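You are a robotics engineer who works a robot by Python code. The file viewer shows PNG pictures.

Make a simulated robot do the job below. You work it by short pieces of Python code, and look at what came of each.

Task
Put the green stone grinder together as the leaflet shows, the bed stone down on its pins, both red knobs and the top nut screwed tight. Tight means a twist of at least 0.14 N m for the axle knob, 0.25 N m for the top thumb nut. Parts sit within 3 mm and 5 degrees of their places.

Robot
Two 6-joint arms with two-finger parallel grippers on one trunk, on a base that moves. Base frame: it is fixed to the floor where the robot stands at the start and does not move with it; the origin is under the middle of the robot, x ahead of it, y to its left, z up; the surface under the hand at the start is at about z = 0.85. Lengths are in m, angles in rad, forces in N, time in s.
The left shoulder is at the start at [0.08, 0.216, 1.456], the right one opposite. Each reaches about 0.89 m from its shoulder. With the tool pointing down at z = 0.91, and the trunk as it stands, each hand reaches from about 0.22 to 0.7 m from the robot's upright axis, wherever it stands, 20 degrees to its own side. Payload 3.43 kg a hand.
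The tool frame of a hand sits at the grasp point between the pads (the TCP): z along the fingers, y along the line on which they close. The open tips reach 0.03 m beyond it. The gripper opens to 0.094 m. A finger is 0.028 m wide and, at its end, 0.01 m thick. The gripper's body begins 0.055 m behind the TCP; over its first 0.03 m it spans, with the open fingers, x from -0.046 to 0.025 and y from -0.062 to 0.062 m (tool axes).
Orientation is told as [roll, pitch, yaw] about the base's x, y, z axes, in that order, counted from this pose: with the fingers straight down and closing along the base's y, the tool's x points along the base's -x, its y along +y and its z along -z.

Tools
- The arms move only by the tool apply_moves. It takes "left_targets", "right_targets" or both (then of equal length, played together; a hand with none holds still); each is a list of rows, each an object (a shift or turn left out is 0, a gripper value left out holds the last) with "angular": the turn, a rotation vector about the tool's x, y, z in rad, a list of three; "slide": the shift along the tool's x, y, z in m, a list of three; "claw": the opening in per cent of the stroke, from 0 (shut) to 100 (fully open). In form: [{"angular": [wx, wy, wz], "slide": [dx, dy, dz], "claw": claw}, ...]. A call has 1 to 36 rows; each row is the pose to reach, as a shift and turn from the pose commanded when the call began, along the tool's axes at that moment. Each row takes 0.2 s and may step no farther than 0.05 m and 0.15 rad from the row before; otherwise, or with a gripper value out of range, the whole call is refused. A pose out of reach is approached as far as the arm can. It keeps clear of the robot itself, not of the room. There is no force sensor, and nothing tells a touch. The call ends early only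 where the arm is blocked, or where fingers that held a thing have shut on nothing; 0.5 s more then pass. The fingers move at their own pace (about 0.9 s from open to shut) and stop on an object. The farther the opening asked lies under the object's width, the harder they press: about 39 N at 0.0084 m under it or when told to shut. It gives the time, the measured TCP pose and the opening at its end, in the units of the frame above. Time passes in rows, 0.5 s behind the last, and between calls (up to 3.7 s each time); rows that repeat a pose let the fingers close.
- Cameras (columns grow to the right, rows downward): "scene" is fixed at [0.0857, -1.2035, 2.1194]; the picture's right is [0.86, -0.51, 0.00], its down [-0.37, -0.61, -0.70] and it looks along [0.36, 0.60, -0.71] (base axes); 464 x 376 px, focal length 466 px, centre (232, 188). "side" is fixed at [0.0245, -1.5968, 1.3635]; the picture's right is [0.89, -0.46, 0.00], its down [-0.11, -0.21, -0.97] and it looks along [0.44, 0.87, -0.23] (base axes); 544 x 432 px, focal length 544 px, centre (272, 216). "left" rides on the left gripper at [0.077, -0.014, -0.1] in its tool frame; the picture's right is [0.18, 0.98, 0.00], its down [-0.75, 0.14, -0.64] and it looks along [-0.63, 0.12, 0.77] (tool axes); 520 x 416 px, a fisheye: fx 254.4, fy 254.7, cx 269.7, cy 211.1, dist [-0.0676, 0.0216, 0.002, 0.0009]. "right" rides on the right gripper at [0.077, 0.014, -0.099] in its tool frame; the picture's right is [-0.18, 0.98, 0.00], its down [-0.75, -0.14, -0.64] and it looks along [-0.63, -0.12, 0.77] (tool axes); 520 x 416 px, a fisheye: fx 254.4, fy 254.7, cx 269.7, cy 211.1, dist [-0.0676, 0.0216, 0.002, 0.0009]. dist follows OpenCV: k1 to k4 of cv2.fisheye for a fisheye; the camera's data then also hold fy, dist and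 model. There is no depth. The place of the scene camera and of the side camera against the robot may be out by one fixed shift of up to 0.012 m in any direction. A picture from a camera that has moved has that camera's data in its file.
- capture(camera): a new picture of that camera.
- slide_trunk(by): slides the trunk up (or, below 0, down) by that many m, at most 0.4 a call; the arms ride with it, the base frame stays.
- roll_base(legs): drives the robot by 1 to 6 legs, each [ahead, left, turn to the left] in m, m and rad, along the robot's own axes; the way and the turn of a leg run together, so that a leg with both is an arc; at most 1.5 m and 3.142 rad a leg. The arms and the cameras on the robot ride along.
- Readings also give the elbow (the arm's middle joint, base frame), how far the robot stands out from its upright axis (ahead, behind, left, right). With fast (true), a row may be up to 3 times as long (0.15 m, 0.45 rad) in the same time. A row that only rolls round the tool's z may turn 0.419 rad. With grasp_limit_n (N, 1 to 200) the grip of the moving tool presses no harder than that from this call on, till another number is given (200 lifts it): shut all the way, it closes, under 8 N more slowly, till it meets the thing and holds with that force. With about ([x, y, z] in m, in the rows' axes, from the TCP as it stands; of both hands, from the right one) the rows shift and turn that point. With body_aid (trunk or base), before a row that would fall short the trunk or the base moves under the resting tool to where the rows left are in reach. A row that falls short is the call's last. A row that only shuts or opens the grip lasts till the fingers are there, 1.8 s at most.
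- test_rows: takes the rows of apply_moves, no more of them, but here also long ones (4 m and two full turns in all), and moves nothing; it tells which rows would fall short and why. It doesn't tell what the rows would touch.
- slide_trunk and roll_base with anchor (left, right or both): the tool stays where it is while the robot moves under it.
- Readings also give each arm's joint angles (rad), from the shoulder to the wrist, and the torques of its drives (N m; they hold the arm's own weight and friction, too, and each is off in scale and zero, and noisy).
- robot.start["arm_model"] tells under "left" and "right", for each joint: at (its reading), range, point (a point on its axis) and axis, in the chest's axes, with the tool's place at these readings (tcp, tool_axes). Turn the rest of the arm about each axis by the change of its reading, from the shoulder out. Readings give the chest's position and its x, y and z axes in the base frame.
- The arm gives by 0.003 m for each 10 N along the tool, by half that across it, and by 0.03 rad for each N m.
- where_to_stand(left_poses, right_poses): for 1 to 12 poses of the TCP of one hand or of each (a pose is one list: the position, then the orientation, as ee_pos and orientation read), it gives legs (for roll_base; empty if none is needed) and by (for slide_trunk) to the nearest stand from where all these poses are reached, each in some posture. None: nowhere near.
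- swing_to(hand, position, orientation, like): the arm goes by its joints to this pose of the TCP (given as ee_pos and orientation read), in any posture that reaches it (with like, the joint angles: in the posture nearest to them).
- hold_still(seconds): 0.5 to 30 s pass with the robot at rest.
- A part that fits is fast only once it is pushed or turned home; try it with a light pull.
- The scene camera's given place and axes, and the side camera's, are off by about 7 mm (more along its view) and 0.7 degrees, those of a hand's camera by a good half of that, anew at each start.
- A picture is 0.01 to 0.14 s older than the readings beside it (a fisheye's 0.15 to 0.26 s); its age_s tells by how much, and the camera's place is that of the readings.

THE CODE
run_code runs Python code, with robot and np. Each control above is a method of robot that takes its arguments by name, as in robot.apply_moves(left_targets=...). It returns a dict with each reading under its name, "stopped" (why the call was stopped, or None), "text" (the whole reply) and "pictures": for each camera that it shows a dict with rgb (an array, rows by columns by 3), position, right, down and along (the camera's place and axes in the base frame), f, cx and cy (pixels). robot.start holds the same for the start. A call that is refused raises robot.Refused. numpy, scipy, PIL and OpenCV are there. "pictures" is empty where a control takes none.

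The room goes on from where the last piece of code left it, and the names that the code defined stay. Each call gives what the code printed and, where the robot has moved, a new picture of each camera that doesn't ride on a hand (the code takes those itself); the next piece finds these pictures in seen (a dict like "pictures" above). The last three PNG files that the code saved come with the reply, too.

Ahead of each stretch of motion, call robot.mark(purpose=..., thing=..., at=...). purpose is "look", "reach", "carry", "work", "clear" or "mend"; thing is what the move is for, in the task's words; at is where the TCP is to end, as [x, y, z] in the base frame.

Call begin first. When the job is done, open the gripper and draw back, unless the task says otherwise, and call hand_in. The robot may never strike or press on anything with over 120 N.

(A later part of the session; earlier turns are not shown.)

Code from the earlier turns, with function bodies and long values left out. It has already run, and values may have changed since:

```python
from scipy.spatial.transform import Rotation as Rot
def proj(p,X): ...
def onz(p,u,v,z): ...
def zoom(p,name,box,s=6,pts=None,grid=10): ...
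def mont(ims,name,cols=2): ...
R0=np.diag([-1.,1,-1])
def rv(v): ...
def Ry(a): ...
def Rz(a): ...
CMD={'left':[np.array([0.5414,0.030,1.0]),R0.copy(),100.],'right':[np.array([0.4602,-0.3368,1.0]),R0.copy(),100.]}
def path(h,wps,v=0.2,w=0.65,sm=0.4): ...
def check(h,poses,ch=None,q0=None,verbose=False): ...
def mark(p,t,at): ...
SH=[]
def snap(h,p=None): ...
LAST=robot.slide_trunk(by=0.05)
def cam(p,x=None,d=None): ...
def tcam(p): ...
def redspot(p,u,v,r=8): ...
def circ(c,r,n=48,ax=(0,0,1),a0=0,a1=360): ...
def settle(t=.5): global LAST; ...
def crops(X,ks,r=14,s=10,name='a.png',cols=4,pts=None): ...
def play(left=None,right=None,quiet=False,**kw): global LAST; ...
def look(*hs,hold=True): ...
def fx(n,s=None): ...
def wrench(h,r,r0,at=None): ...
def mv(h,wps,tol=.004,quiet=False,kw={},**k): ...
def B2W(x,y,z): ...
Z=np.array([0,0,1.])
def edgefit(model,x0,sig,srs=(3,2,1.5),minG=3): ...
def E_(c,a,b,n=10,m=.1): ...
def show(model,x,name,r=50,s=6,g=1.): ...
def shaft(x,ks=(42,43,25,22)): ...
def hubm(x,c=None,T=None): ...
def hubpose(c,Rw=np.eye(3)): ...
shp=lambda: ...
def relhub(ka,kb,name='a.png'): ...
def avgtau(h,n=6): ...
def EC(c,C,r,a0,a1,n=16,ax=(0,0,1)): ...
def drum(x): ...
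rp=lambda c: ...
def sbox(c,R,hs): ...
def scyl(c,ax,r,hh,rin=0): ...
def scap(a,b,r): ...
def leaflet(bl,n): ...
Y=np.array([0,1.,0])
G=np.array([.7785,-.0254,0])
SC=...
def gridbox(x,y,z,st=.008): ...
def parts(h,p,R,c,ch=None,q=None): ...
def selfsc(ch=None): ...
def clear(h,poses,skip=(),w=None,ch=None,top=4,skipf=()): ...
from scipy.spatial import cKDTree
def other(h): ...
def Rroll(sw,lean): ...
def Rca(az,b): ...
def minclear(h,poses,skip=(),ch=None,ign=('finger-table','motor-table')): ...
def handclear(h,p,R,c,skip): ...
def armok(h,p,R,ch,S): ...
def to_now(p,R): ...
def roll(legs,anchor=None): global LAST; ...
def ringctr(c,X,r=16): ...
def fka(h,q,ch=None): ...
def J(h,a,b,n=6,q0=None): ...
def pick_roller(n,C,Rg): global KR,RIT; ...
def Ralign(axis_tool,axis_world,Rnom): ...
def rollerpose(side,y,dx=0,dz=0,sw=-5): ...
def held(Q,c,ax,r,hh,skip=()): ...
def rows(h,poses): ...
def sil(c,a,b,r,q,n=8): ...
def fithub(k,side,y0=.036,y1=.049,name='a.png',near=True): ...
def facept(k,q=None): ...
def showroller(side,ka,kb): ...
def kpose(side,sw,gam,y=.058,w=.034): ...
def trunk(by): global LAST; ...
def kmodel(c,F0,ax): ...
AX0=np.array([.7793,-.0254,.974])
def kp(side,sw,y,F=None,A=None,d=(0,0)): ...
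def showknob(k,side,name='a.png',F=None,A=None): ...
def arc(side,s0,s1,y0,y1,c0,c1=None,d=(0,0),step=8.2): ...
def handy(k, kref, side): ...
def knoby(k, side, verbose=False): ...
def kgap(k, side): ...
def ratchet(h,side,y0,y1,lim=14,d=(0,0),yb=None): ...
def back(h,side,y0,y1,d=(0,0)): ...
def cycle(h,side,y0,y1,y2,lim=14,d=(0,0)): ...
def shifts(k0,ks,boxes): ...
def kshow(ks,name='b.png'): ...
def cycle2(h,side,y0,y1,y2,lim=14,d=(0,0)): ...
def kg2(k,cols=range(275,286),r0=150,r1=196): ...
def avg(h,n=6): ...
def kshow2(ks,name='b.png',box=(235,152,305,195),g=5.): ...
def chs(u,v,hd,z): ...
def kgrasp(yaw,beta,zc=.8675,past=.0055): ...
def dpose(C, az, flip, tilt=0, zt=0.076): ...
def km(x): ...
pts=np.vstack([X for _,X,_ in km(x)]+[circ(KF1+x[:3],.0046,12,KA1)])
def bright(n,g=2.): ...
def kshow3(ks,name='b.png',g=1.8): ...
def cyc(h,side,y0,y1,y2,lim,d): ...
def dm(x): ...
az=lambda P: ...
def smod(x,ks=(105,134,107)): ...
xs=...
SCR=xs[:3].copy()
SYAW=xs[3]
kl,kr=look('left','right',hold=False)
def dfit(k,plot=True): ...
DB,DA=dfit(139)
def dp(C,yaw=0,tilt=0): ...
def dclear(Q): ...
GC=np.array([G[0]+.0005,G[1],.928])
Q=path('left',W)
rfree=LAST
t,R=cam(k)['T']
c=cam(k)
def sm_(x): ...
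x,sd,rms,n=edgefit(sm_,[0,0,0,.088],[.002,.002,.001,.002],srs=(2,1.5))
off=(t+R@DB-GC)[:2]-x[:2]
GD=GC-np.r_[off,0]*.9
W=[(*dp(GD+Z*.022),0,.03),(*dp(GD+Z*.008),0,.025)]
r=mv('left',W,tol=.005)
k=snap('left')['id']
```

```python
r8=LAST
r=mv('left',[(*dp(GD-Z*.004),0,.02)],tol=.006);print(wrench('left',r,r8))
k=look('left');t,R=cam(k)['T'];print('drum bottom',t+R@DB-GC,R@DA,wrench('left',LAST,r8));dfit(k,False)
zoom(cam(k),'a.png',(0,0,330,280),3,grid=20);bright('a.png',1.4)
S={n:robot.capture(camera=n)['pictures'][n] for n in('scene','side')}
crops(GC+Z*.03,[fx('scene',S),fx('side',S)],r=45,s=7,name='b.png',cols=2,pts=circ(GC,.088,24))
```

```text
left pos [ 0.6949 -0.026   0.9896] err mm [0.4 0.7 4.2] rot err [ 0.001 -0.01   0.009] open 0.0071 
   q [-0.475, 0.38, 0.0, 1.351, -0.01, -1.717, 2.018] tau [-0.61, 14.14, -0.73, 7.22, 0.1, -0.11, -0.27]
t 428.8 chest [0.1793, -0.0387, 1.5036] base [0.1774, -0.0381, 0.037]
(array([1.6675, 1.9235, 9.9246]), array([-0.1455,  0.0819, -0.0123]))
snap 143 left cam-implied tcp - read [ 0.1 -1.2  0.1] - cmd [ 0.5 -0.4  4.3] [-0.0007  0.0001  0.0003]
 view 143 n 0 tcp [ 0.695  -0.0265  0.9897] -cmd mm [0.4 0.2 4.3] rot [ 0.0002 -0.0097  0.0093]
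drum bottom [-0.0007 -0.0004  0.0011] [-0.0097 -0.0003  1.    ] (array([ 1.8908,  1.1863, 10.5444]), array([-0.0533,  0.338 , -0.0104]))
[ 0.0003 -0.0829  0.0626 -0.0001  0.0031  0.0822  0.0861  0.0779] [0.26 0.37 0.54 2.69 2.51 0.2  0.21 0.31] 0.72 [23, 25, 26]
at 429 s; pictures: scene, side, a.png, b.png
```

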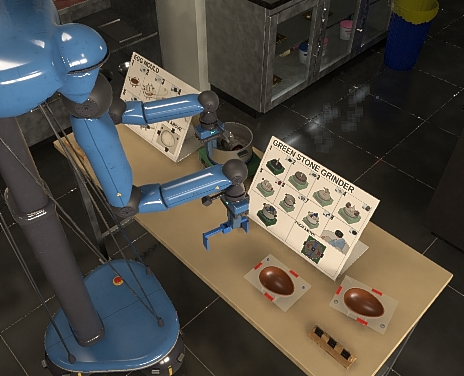

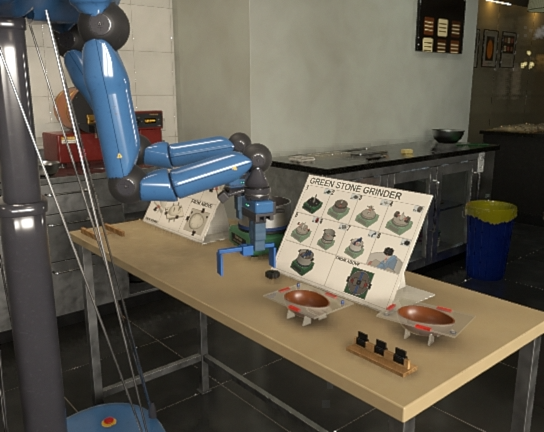

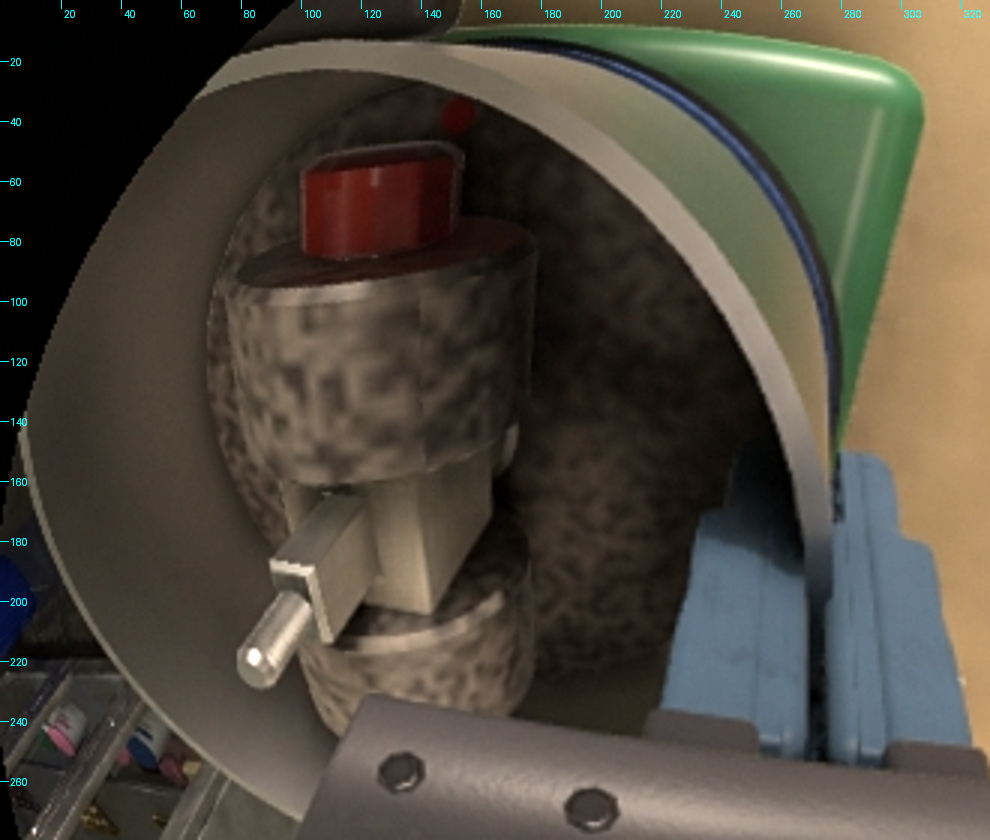

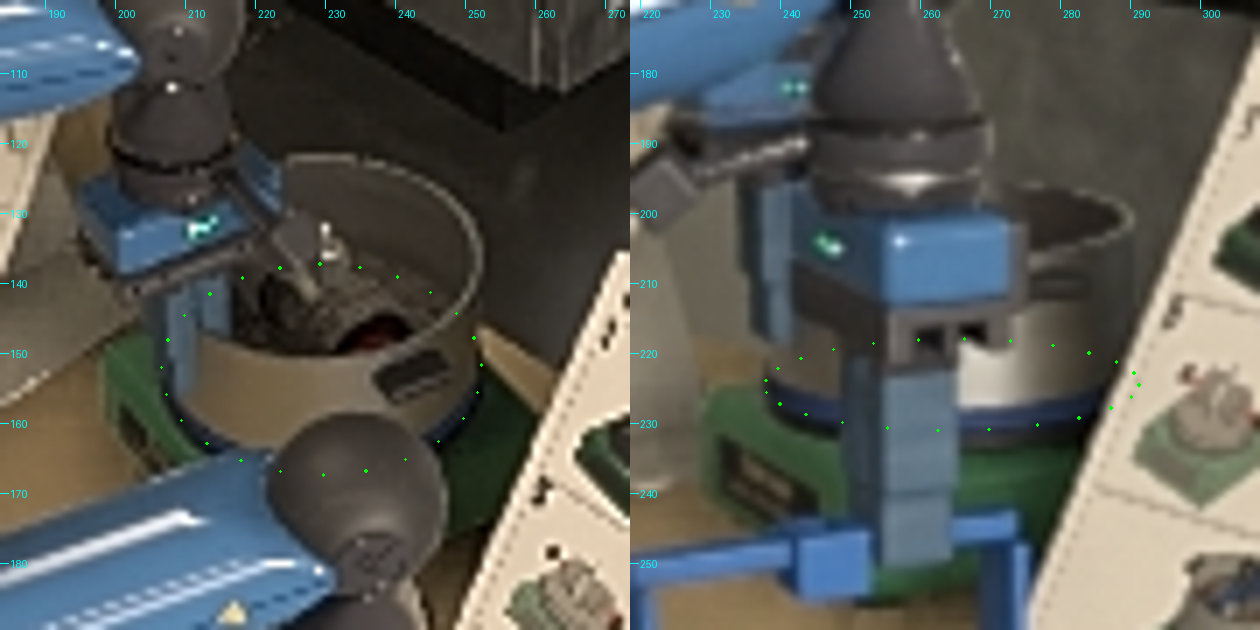

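```python
SC['drum']=scyl(GC+Z*.039,Z,.0865,.039,.082)
for s in(-1,1): SC['handle%d'%s]=sbox(GC+[0,s*.096,.066],np.eye(3),(.02,.01,.006))
def sfit(k,plot=True):
    c=tcam(k);bx,by,sx,sy,w,dz,hb,L,tb=xs[4:]
    t,R=cam(138)['T'];C0=R.T@(SCR-t)
    def m(x):
        Rr=rv(x[3:6])@R0.T;P=lambda a,b,z=0:C0+x[:3]+Rr@[a,b,z];o=[]
        for hx,hy in((bx,by),(sx,sy)): o+=[E_(c,P(-hx,-hy),P(hx,-hy),6,.2),E_(c,P(-hx,hy),P(hx,hy),6,.2)]
        o+=[E_(c,P(-sx,-sy),P(-sx,sy),6,.2),E_(c,P(sx,-sy),P(sx,sy),6,.2),E_(c,P(sx,-sy,-hb),P(sx,sy,-hb),6,.2),E_(c,P(bx,-by),P(bx,by),6,.2)]
        o+=[E_(c,P(-.024,t_*w,-dz),P(-.062,t_*w,-dz),10) for t_ in(-1,1)]+[E_(c,P(-bx,.009,-hb),P(-bx,by,-hb),2,.2)]
        return o
    x,sd,rms,n=edgefit(m,np.zeros(6),[.001,.001,.001,.01,.01,.02]);print(C0,np.round(x*1e3,2),np.round(sd*1e3,2),rms)
    if plot: zoom(c,'a.png',(190,0,320,200),5,grid=20,pts=np.vstack([X for _,X,_ in m(x)]))
    return C0+x[:3],rv(x[3:6])@R0.T
ST,SR=sfit(140)
def sp(C,yaw=0,pitch=0):
    R=Rz(yaw)@Ry(-pitch)@SR.T;return np.array(C)-R@ST,R
XS=np.vstack([gridbox((-.0133,.0133),(-.012,.012),(-.0247,0),.006),gridbox((-.076,.076),(-.006,.006),(-.013,-.0035),.006)]+[gridbox((s*.074-.003,s*.074+.003),(-.014,.014),(-.069,-.01),.005) for s in(-1,1)])
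def sclear(Q):
    X=ST+XS@SR.T;res={}
    for i,ps in enumerate(Q):
        for sn,f in SC.items():
            d=f(ps[0]+X@ps[1].T).min()
            if d<res.get(sn,(9,))[0]: res[sn]=(d,i)
    return ', '.join('%s %.0f@%d'%(k,v[0]*1e3,v[1]) for k,v in sorted(res.items(),key=lambda kv:kv[1][0])[:6])
p0,Rl,_=CMD['left'];p1=p0+Z*.004
PL=np.array([.56,.085,1.085]);RL=Rz(-10)@Ry(-60)@R0
CM=list(CMD['left']);CMD['left']=[p1,Rl,24]
QL=path('left',[(p1+Z*.065,Rl,24,.12),([.62,.02,1.08],Ry(-25)@Rz(50)@R0,40),(PL,RL,55)],w=.7);CMD['left']=CM
other('left');print(len(QL),check('left',QL),clear('left',QL,top=6))
WS=[(*sp([.60,-.29,1.03],2,10),0),(*sp([.66,-.13,1.095],5,12),0),(*sp([.755,-.075,1.10],0,4),0),(*sp([G[0]+.001,G[1],1.098],0,0),0,.1),(*sp([G[0]+.001,G[1],1.066],0,0),0,.08)]
QR=path('right',WS);SC.pop('other');print(len(QR),check('right',QR),clear('right',QR,w=.013,top=5),'|',sclear(QR))
```

```text
[0.0322 0.0007 0.0144] [  0.3   -0.13  -1.72   0.67 -41.89   6.81] [0.27 0.14 0.62 9.8  6.84 2.81] 0.59
19 (np.float64(0.103), np.float64(0.15), array([-0.4827, -0.5916,  0.    ,  2.2947, -0.3658, -0.706 ,  0.4218])) finger-drum 7@0, upper-rodA 18@9, elbow-rodA 19@10, finger-stone 21@0, fore-rodA 26@13, body-stud 29@0
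17 (np.float64(-0.011), np.float64(0.19), array([-0.3494,  0.7683,  0.    ,  0.9597,  0.0168, -1.7667,  0.3825])) finger-stud 25@16, finger-shaft 37@16, finger-rollerL 47@16, finger-rollerR 47@16, finger-drum 52@16 | drum 3@16, stud 12@16, shaft 28@16, rollerR 38@9, handle-1 38@7, rollerL 39@16
at 429 s; pictures: a.png
```

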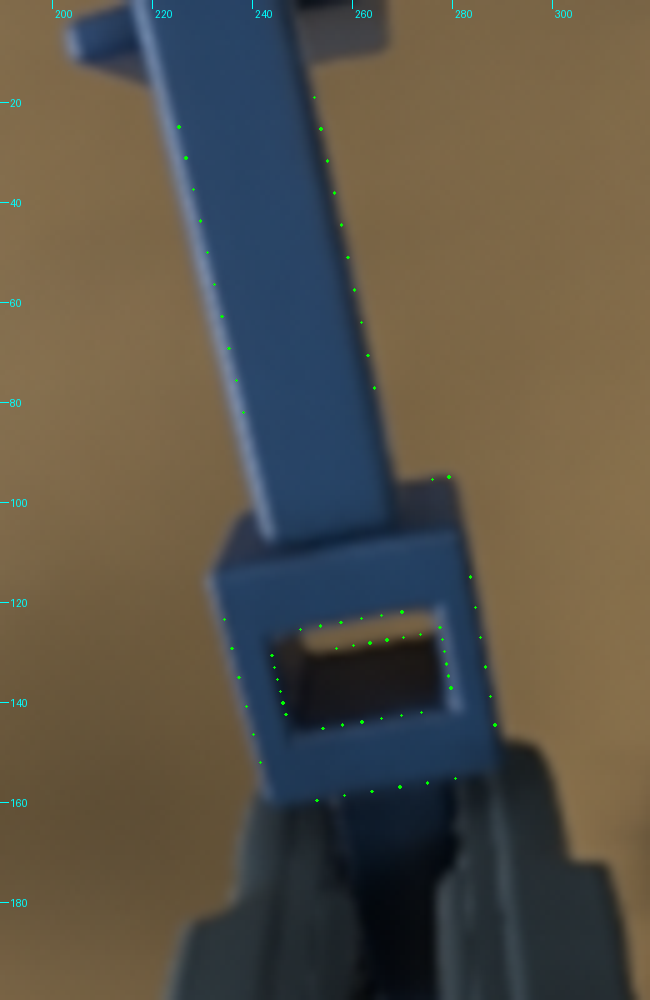

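```python
t,R=cam(138)['T'];C0=R.T@(SCR-t);c=tcam(140);RS0=R.T@Rz(SYAW)
def m(x):
    Rr=RS0@Rz(x[3]);P=lambda a,b,z=0:C0+x[:3]+Rr@[a,b,z];o=[];bx,by,sx,sy,w,hb=x[4:];dz=.003
    for hx,hy in((bx,by),(sx,sy)): o+=[E_(c,P(-hx,-hy),P(hx,-hy),6,.2),E_(c,P(-hx,hy),P(hx,hy),6,.2)]
    o+=[E_(c,P(-sx,-sy),P(-sx,sy),6,.2),E_(c,P(sx,-sy),P(sx,sy),6,.2),E_(c,P(sx,-sy,-hb),P(sx,sy,-hb),6,.2),E_(c,P(bx,-by),P(bx,by),6,.2),E_(c,P(-bx,-by),P(-bx,by),6,.2)]
    o+=[E_(c,P(-.024,t_*w,-dz),P(-.062,t_*w,-dz),10) for t_ in(-1,1)]+[E_(c,P(-bx,.009,-hb),P(-bx,by,-hb),2,.2)]
    return o
x,sd,rms,n=edgefit(m,[0,-.0004,0,0,.013,.013,.0057,.0087,.0065,.0235],[.001,.001,.0007,1,.0005,.0005,.0004,.0004,.0004,.0015],srs=(1.5,1.5));print(np.round(x,4),rms)
ST=C0+x[:3];SR=RS0@Rz(x[3]);SD=x[4:]
zoom(c,'a.png',(200,0,310,180),6,grid=20,pts=np.vstack([X for _,X,_ in m(x)]));bright('a.png',1.4)
WS=[(*sp([.60,-.29,1.03],2,14),0),(*sp([.67,-.13,1.092],5,15),0),(*sp([.755,-.075,1.098],0,5),0),(*sp([G[0]+.001,G[1],1.094],0,0),0,.1),(*sp([G[0]+.001,G[1],1.082],0,0),0,.08)]
QR=path('right',WS);print(len(QR),check('right',QR),clear('right',QR,w=.013,top=5),'|',sclear(QR))
# both together, the right hand starting later
lag=9;QR2=[tuple(CMD['right'])]*lag+QR;QL2=QL+[QL[-1]]*(len(QR2)-len(QL));dm_=[]
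for a,b in zip(QL2,QR2):
    A=parts('left',a[0],a[1],50);B=parts('right',b[0],b[1],.013);B['s']=(b[0]+(ST+XS@SR.T)@b[1].T,0)
    dm_.append(min(cKDTree(X).query(X2)[0].min()-r1_-r2_ for X,r1_ in A.values() for X2,r2_ in B.values()))
print(np.round(np.array(dm_)*1e3))
```

```text
[-0.0004 -0.0007 -0.0001 -0.4039  0.0135  0.0131  0.0056  0.0084  0.007   0.0219] 0.19
16 (np.float64(0.058), np.float64(0.19), array([-0.3559,  0.7409,  0.    ,  1.0707,  0.0028, -1.8118,  0.3864])) finger-stud 41@15, finger-shaft 55@15, finger-rollerR 65@15, finger-rollerL 65@15, upper-rodD 66@2 | drum 8@15, stud 28@15, handle-1 37@7, rollerR 39@9, shaft 44@15, gl 47@5
[195. 196. 199. 200. 198. 200. 207. 210. 213. 212. 209. 206. 198. 181. 169. 157. 156. 155. 147. 140. 136. 132. 130. 130. 130.]
at 429 s; pictures: a.png
```

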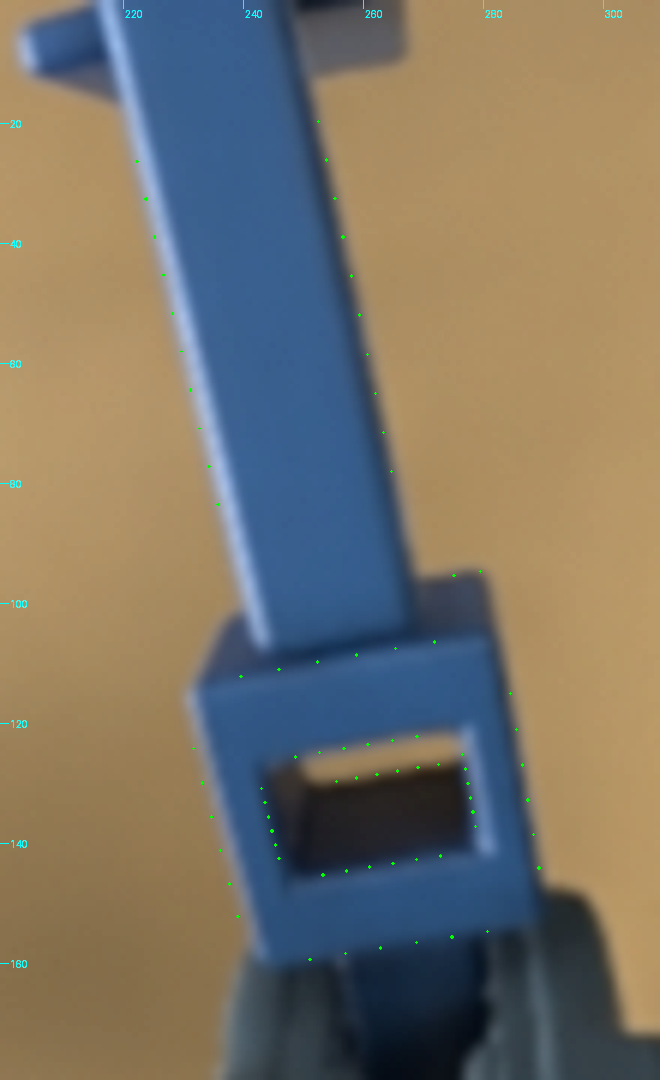

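```python
mark('clear','drum',PL);play(left=[(p1,Rl,0),(p1,Rl,24)]+QL[:4],quiet=True)
mark('carry','scraper',sp([G[0],G[1],1.014])[0]);r=play(left=QL[4:],right=[tuple(CMD['right'])]*2+QR)
kl,kr=look('left','right')
for k in(kl,kr): SH[k]['rgb']=avg(SH[k]['h']).astype(np.uint8)
rfree=LAST;t,R=cam(kr)['T'];print('slot top',t+R@ST,np.degrees(Rot.from_matrix(R@SR).as_rotvec()))
GS=np.array([G[0]+.001,G[1],0])
pts=np.vstack([circ(GC+Z*.078,.0823,60),circ(GS+Z*1.028,.0035,8)])
zoom(cam(kr),'a.png',(100,0,420,260),4,grid=20,pts=pts);bright('a.png',1.3)
zoom(cam(kl),'b.png',(140,0,400,200),5,grid=20,pts=np.vstack([pts,circ(GC,.088,60)]));bright('b.png',1.3)
```

```text
left pos [0.561  0.0841 1.0852] err mm [ 1.  -0.9  0.2] rot err [0.    0.002 0.005] open 0.0502 
   q [-0.485, -0.586, 0.0, 2.295, -0.37, -0.714, 0.428] tau [0.61, 0.14, -0.81, 10.58, -0.47, 0.69, -0.22]
right pos [ 0.81   -0.027   1.0958] err mm [-1.3 -1.9 -0.4] rot err [-0.    -0.002 -0.004] open 0.0129 
   q [-0.356, 0.738, 0.0, 1.077, 0.0, -1.813, 0.389] tau [1.34, 20.92, -1.05, 5.73, 0.11, -0.27, 0.2]
t 435.3 chest [0.1787, -0.0382, 1.5035] base [0.1774, -0.0381, 0.037]
snap 144 left cam-implied tcp - read [ 1.4 -0.9 -0.7] - cmd [ 0.8 -1.  -0.1] [ 0.0001 -0.0028 -0.0008]
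Traceback (most recent call last):
  File "code147", line 3, in <module>
    kl,kr=look('left','right')
          ~~~~^^^^^^^^^^^^^^^^
  File "code26", line 28, in look
    a=snap(h);n=addview(a['id']);out.append(a['id'])
                ~~~~~~~^^^^^^^^^
  File "code21", line 35, in addview
    c=view(k);Gs={n:gray(ortho(c,res=RES,**pl)) for n,pl in PL.items()};o=[]
                                                            ^^^^^^^^
AttributeError: 'numpy.ndarray' object has no attribute 'items'. Did you mean: 'item'?
at 436 s; pictures: scene, side
```

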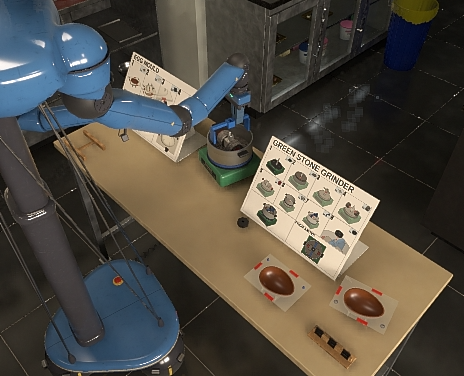

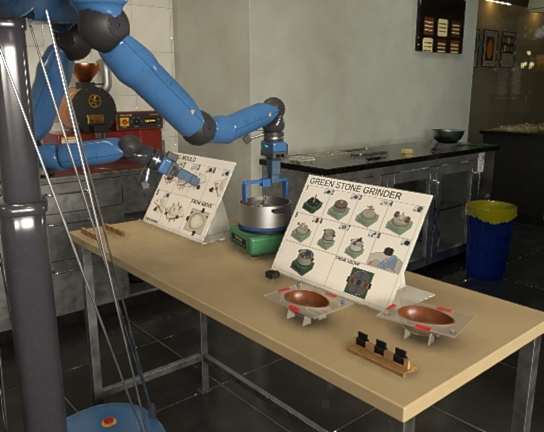

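```python
def look(*hs,hold=True):
    if hold: settle()
    out=[]
    for h in hs:
        k=snap(h)['id'];SH[k]['rgb']=avg(h).astype(np.uint8);out.append(k)
        t,R=cam(k)['T'];print(' view',k,'tcp',t,'-cmd mm',np.round((t-SH[k]['cmd'][0])*1e3,1),'rot',np.round(Rot.from_matrix(R@SH[k]['cmd'][1].T).as_rotvec(),4))
    return out if len(out)>1 else out[0]
kl,kr=look('left','right',hold=False)
rfree=LAST;t,R=cam(kr)['T'];print('slot top',t+R@ST,np.degrees(Rot.from_matrix(R@SR).as_rotvec()))
GS=np.array([G[0]+.001,G[1],0])
pts=np.vstack([circ(GC+Z*.078,.0823,60),circ(GS+Z*1.028,.0035,8)])
zoom(cam(kr),'a.png',(100,0,420,260),4,grid=20,pts=pts);bright('a.png',1.3)
zoom(cam(kl),'b.png',(140,40,400,240),5,grid=20,pts=np.vstack([pts,circ(GC,.088,60)]));bright('b.png',1.3)
```

```text
snap 145 left cam-implied tcp - read [ 1.4 -0.9 -0.7] - cmd [ 0.8 -1.  -0.1] [ 0.0001 -0.0028 -0.0008]
 view 145 tcp [0.5601 0.0844 1.0853] -cmd mm [ 0.1 -0.6  0.3] rot [-0.0007 -0.0001  0.0024]
snap 146 right cam-implied tcp - read [2.  0.3 1.2] - cmd [ 0.6 -1.6  0.8] [ 0.0011 -0.0023  0.0003]
 view 146 tcp [ 0.811  -0.0269  1.0964] -cmd mm [-0.4 -1.7  0.2] rot [ 0.0002 -0.0031 -0.0039]
slot top [ 0.7792 -0.027   1.0821] [ 0.0143 -0.1792 -0.2224]
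at 436 s; pictures: a.png, b.png
```

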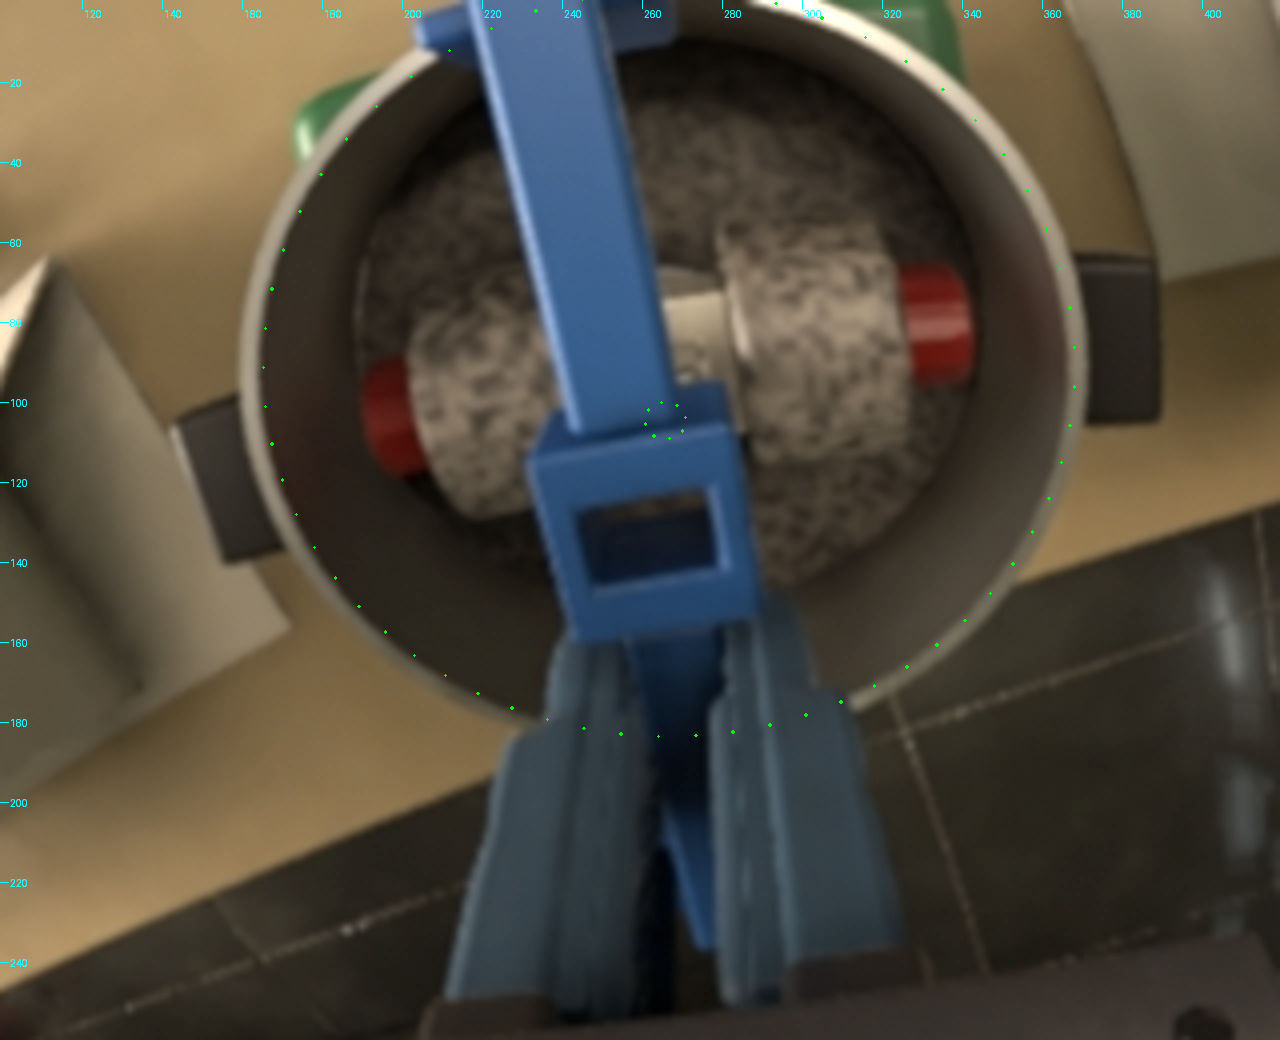

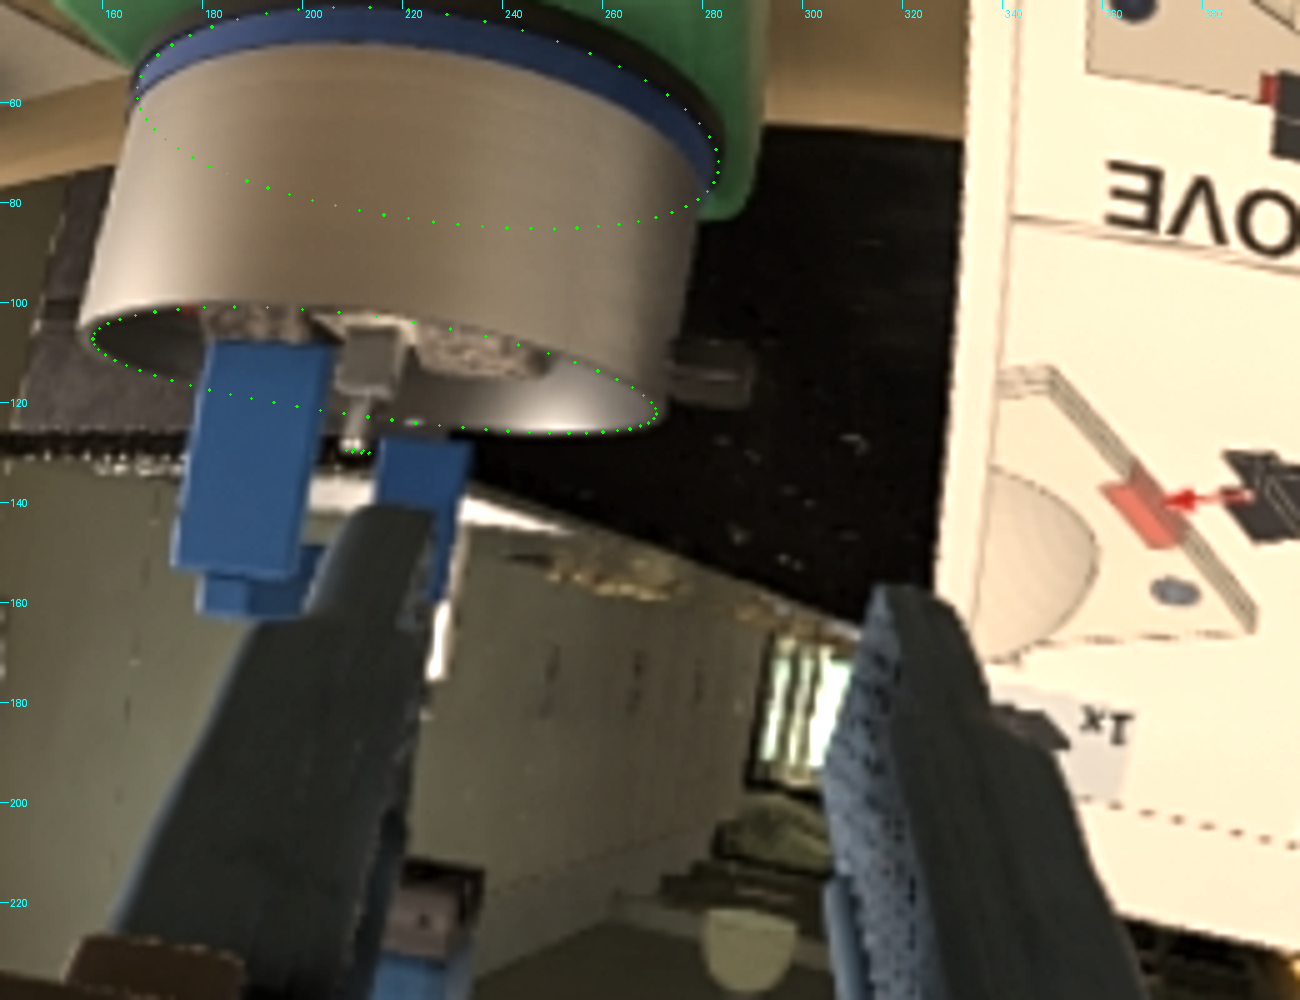

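```python
c=cam(kr)
hp=[onz(c,*uv,1.0) for uv in((142.5,106),(155,139.5),(389,65),(389,104.5))];hv=(hp[2]+hp[3]-hp[0]-hp[1])/2;print('handle yaw',np.degrees(np.arctan2(-hv[0],hv[1])))
ks_=[onz(c,*redspot(c,*proj(c,AX0+s*Y*.062),r=18),.976) for s in(-1,1)];print(ks_,np.degrees(np.arctan2(-(ks_[1]-ks_[0])[0],(ks_[1]-ks_[0])[1])))
GS=np.array([.7795,-.0246,0])
r=mv('right',[(*sp(GS+Z*1.076,.2),0,.04),(*sp(GS+Z*1.0385,.2),0,.05)])
kl,kr=look('left','right');print(wrench('right',LAST,rfree));rfree=LAST
t,R=cam(kr)['T'];print('slot top',t+R@ST,np.degrees(Rot.from_matrix(R@SR).as_rotvec()))
def slotview(k,name='a.png'):
    t,R=cam(k)['T'];Cw=t+R@ST;a=R@SR@Z;P=Cw+a*(1.028-Cw[2])/a[2]
    zoom(cam(k),name,(222,92,302,168),12,grid=10,pts=circ(P,.0035,12));bright(name,1.4)
slotview(kr);zoom(cam(kl),'b.png',(150,70,290,170),7,grid=20)
```

```text
handle yaw -0.6336259825637619
[array([ 0.7806, -0.0913,  0.976 ]), array([0.7792, 0.0353, 0.976 ])] 0.672892491415645
right pos [ 0.8107 -0.0262  1.0518] err mm [-0.6 -2.  -0.9] rot err [-0.002 -0.001  0.   ] open 0.0129 
   q [-0.354, 0.733, 0.0, 0.949, 0.0, -1.682, 0.38] tau [1.41, 22.23, -0.76, 5.02, 0.02, -0.21, 0.16]
t 437.4 chest [0.1787, -0.038, 1.5035] base [0.1774, -0.0381, 0.037]
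snap 147 left cam-implied tcp - read [ 1.4 -0.8 -0.7] - cmd [ 0.7 -1.  -0.1] [ 0.0002 -0.003  -0.0009]
 view 147 tcp [0.56   0.0844 1.0853] -cmd mm [ 0.  -0.6  0.3] rot [-0.0007 -0.0001  0.0024]
snap 148 right cam-implied tcp - read [1.9 0.2 1.4] - cmd [ 1.3 -1.7  0.8] [ 0.0006 -0.0025  0.0003]
 view 148 tcp [ 0.8117 -0.0261  1.0528] -cmd mm [ 0.3 -1.9  0.1] rot [-0.002  -0.0023  0.0006]
(array([-1.8594, -0.2157,  0.4461]), array([ 0.0164, -0.252 , -0.03  ]))
slot top [ 0.7798 -0.0265  1.0385] [-0.1169 -0.1291  0.2355]
at 438 s; pictures: scene, side, a.png, b.png
```

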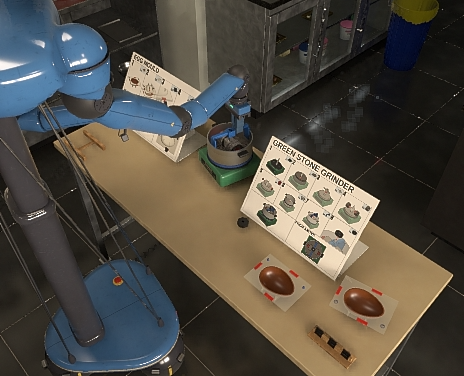

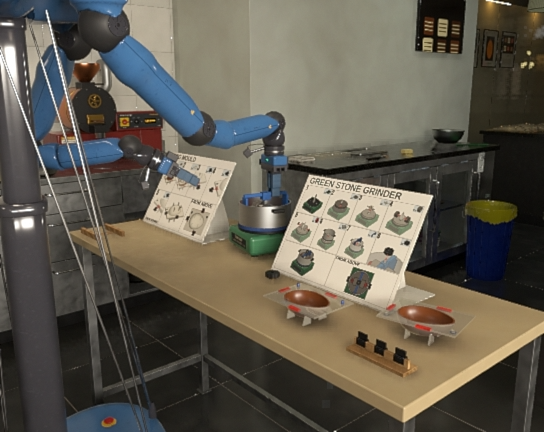

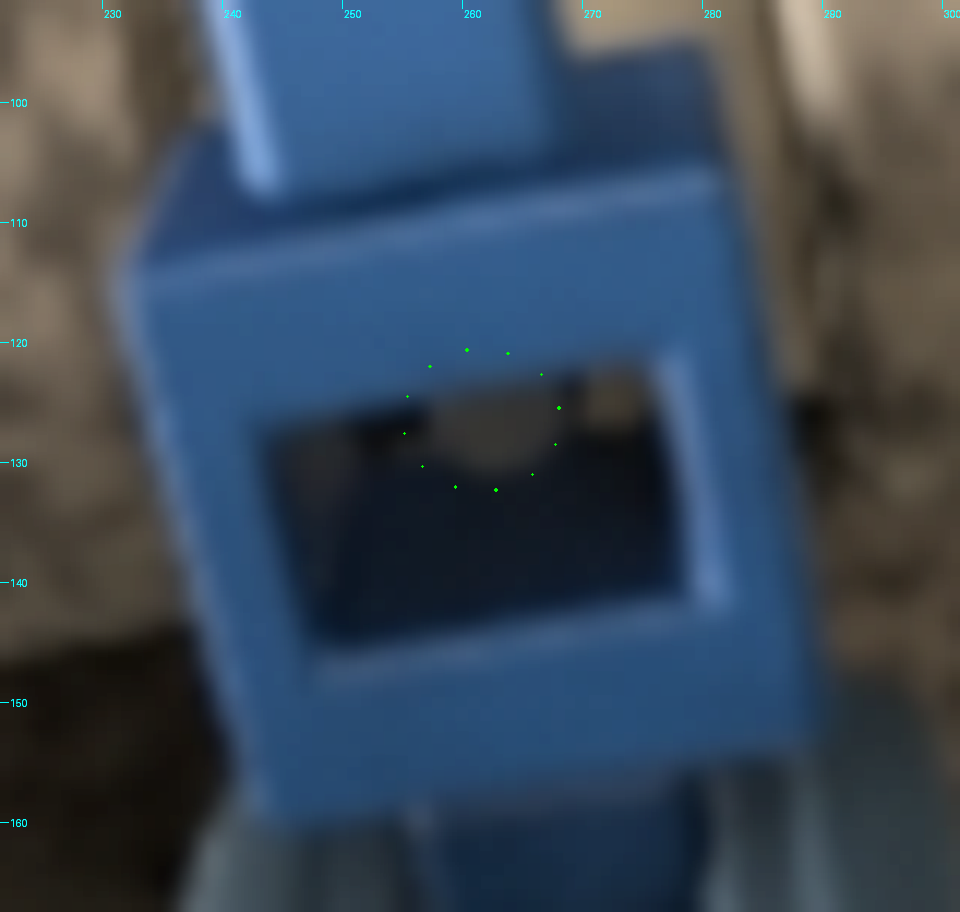

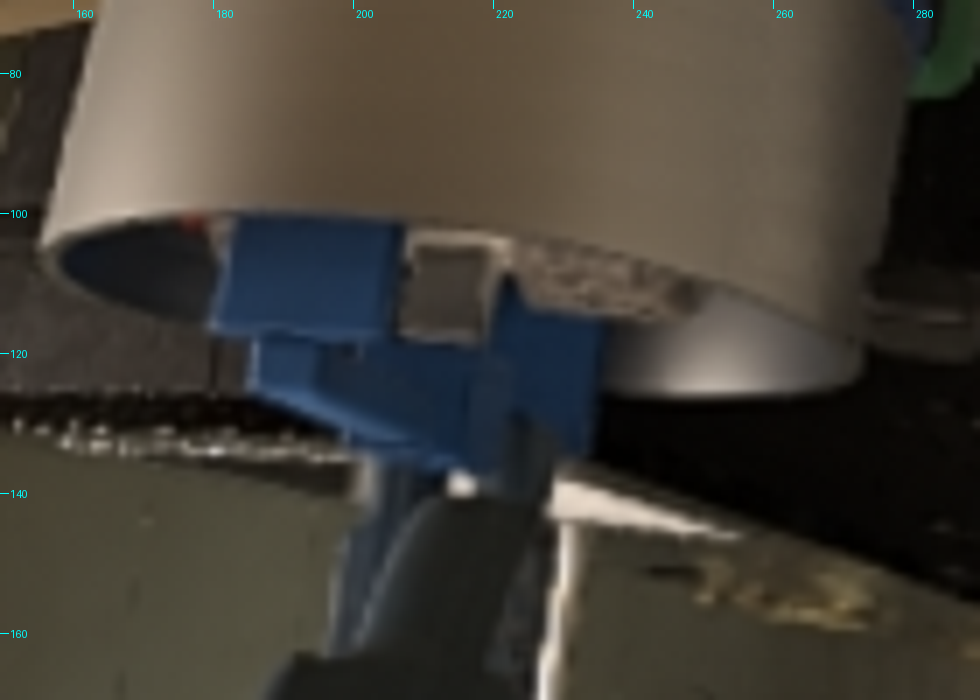

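```python
GS=GS+[-.0003,.0006,0]
r=mv('right',[(*sp(GS+Z*1.036,.2),0,.015),(*sp(GS+Z*1.028,.2),0,.02)],tol=.0045);print(wrench('right',r,rfree))
r=mv('right',[(*sp(GS+Z*1.0095,.2),0,.025)],tol=.009)
kl,kr=look('left','right');print(wrench('right',LAST,rfree))
t,R=cam(kr)['T'];print('slot top',t+R@ST,np.degrees(Rot.from_matrix(R@SR).as_rotvec()))
slotview(kr);zoom(cam(kl),'b.png',(150,70,290,170),7,grid=20)
```

```text
right pos [ 0.8129 -0.0266  1.0514] err mm [ 1.9 -3.   9.2] rot err [0.002 0.007 0.002] open 0.0129 
   q [-0.353, 0.749, 0.0, 0.911, 0.005, -1.669, 0.377] tau [1.1, 13.41, -0.82, 1.11, 0.39, 0.76, 0.15]
t 439.1 chest [0.1762, -0.0386, 1.5036] base [0.1775, -0.0381, 0.037]
right pos [ 0.8129 -0.0266  1.0514] err mm [ 1.9 -3.   9.2] rot err [0.002 0.007 0.002] open 0.0129 
   q [-0.353, 0.749, 0.0, 0.911, 0.005, -1.669, 0.377] tau [1.1, 13.41, -0.82, 1.11, 0.39, 0.76, 0.15]
t 439.1 chest [0.1762, -0.0386, 1.5036] base [0.1775, -0.0381, 0.037]
Traceback (most recent call last):
  File "code150", line 2, in <module>
    r=mv('right',[(*sp(GS+Z*1.036,.2),0,.015),(*sp(GS+Z*1.028,.2),0,.02)],tol=.0045);print(wrench('right',r,rfree))
  File "code40", line 6, in mv
    if np.linalg.norm(np.array(r[h+'_ee_pos'])-CMD[h][0])>tol: report(r,[h]);raise Halt('position error')
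                                                                             ^^^^^^^^^^^^^^^^^^^^^^^^^^^^
Halt: position error
at 439 s; pictures: scene, side
```

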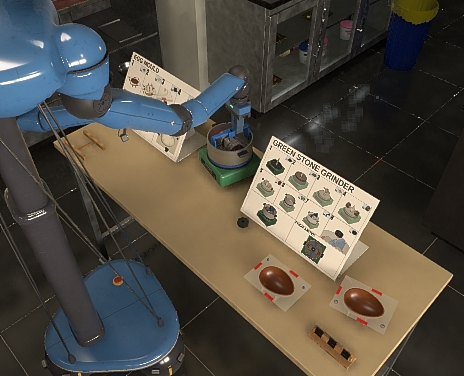

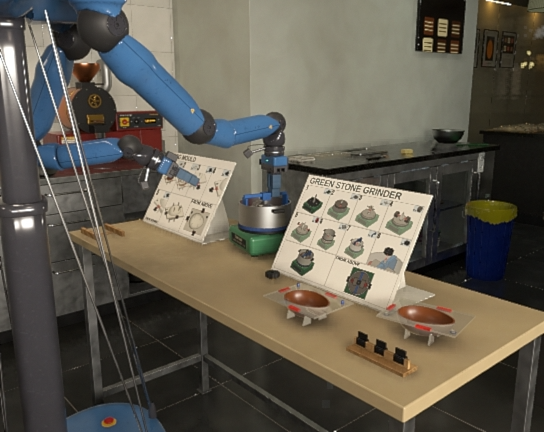

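```python
kl,kr=look('left','right',hold=False);print(wrench('right',LAST,rfree))
t,R=cam(kr)['T'];print('slot top',t+R@ST,np.degrees(Rot.from_matrix(R@SR).as_rotvec()))
slotview(kr);zoom(cam(kl),'b.png',(150,70,290,170),7,grid=20)
mont([zoom(cam(k),None,(140,0,400,260),3,grid=20) for k in(148,kr)],'c.png')
```

```text
snap 149 left cam-implied tcp - read [-0.8  0.9  0.9] - cmd [-2.4 -0.3  1.7] [ 0.0003 -0.0002  0.0001]
 view 149 tcp [0.558  0.0842 1.0862] -cmd mm [-2.  -0.8  1.2] rot [-0.0007 -0.0018  0.0027]
snap 150 right cam-implied tcp - read [-1.3  0.4 -0.7] - cmd [ 0.6 -2.5  8.5] [-0.0023 -0.0004 -0.0002]
 view 150 tcp [ 0.8123 -0.0264  1.051 ] -cmd mm [ 1.2 -2.7  8.9] rot [0.0004 0.0068 0.0024]
(array([-0.9935, -0.6307, 15.4855]), array([-0.5145,  0.4249,  0.0049]))
slot top [ 0.7803 -0.0268  1.0371] [0.0246 0.3912 0.3357]
at 439 s; pictures: a.png, b.png, c.png
```

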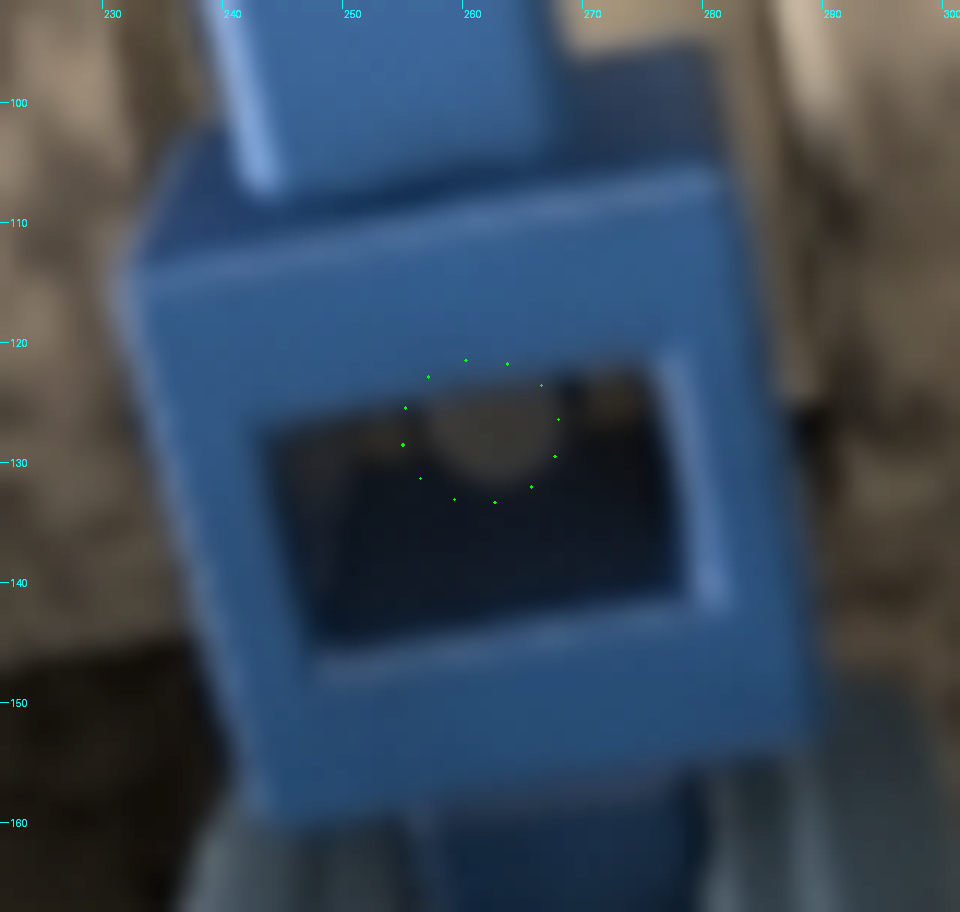

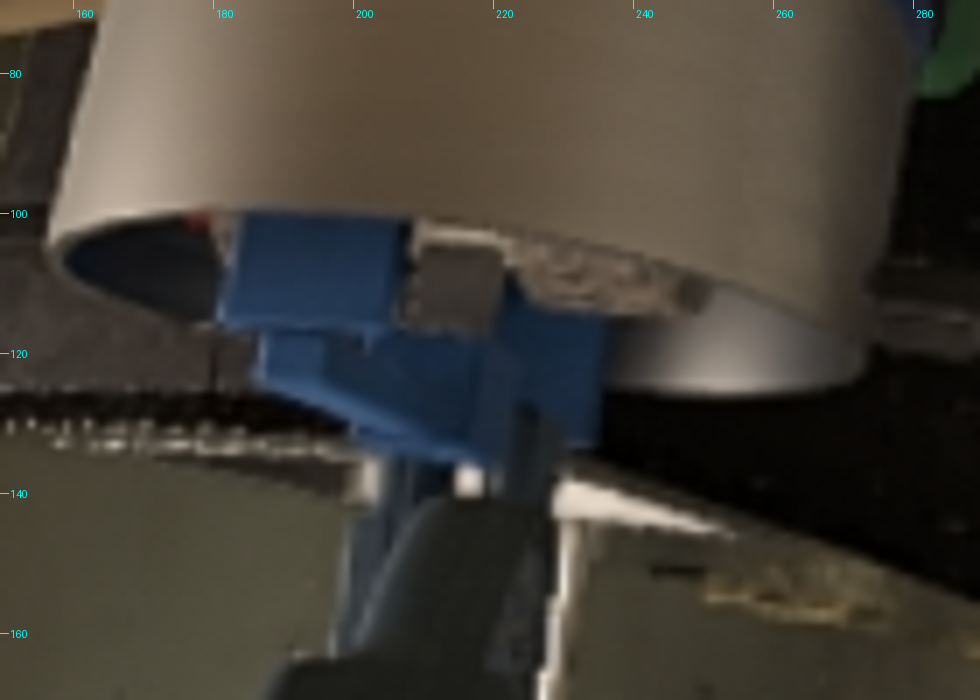

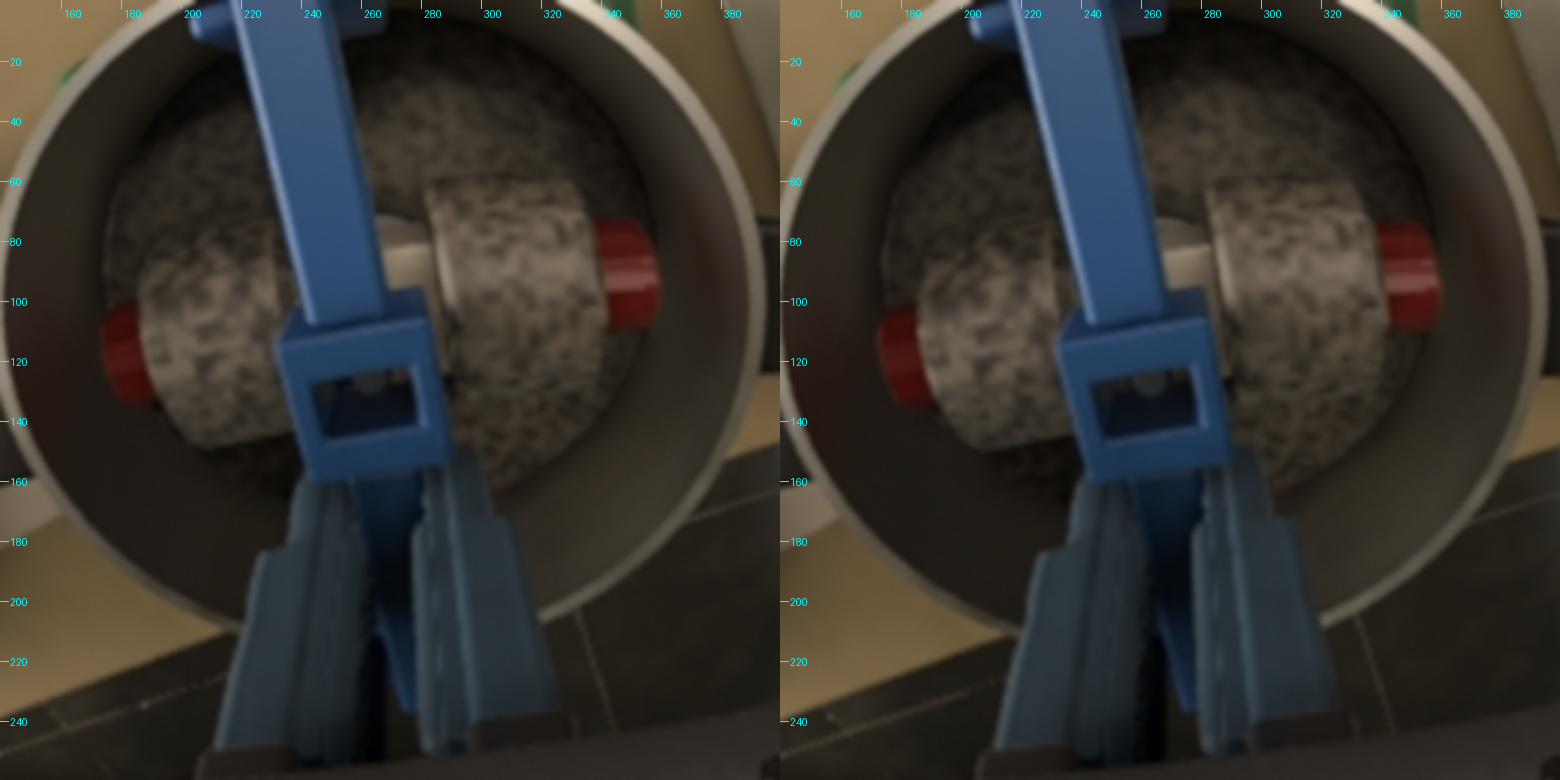

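```python
mark('mend','scraper',sp(GS+Z*1.014)[0])
GS2=GS+[0,.0009,0]
r=play(right=[(*sp(GS+Z*1.033,.2),0),(*sp(GS+Z*1.037,.2),0),(*sp(GS2+Z*1.0372,.2),0),(*sp(GS2+Z*1.0366,.2),0)])
kr=look('right');print(wrench('right',LAST,rfree))
t,R=cam(kr)['T'];print('slot top',t+R@ST,np.degrees(Rot.from_matrix(R@SR).as_rotvec()))
slotview(kr)
shifts(148,[150,kr],(('rollerL',(295,65,335,130)),('rollerR',(195,85,228,140)),('block',(228,103,292,162))))
```

```text
right pos [ 0.8126 -0.0243  1.0521] err mm [ 1.6 -1.6  1.3] rot err [-0.001 -0.003 -0.002] open 0.0129 
   q [-0.358, 0.735, 0.0, 0.946, 0.0, -1.679, 0.384] tau [1.52, 21.63, -0.48, 5.08, 0.03, -0.12, 0.13]
t 440.0 chest [0.1784, -0.0386, 1.5032] base [0.1775, -0.038, 0.037]
snap 151 right cam-implied tcp - read [0.1 0.3 0.5] - cmd [ 1.9 -1.3  1.3] [ 0.0009 -0.0007  0.0027]
 view 151 tcp [ 0.8129 -0.0242  1.0519] -cmd mm [ 1.8 -1.4  1.1] rot [-0.0009 -0.0014 -0.0002]
(array([ 3.4504,  1.0154, -1.5985]), array([-0.1549,  0.7404,  0.0802]))
slot top [ 0.781  -0.0245  1.0376] [-0.0514 -0.0781  0.1896]
rollerL [[0.25, 0.5], [-2.5, 0.5]]
rollerR [[-0.5, 0.75], [-2.75, 1.0]]
block [[0.0, 0.0], [-0.25, 0.25]]
at 441 s; pictures: scene, side, a.png
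```

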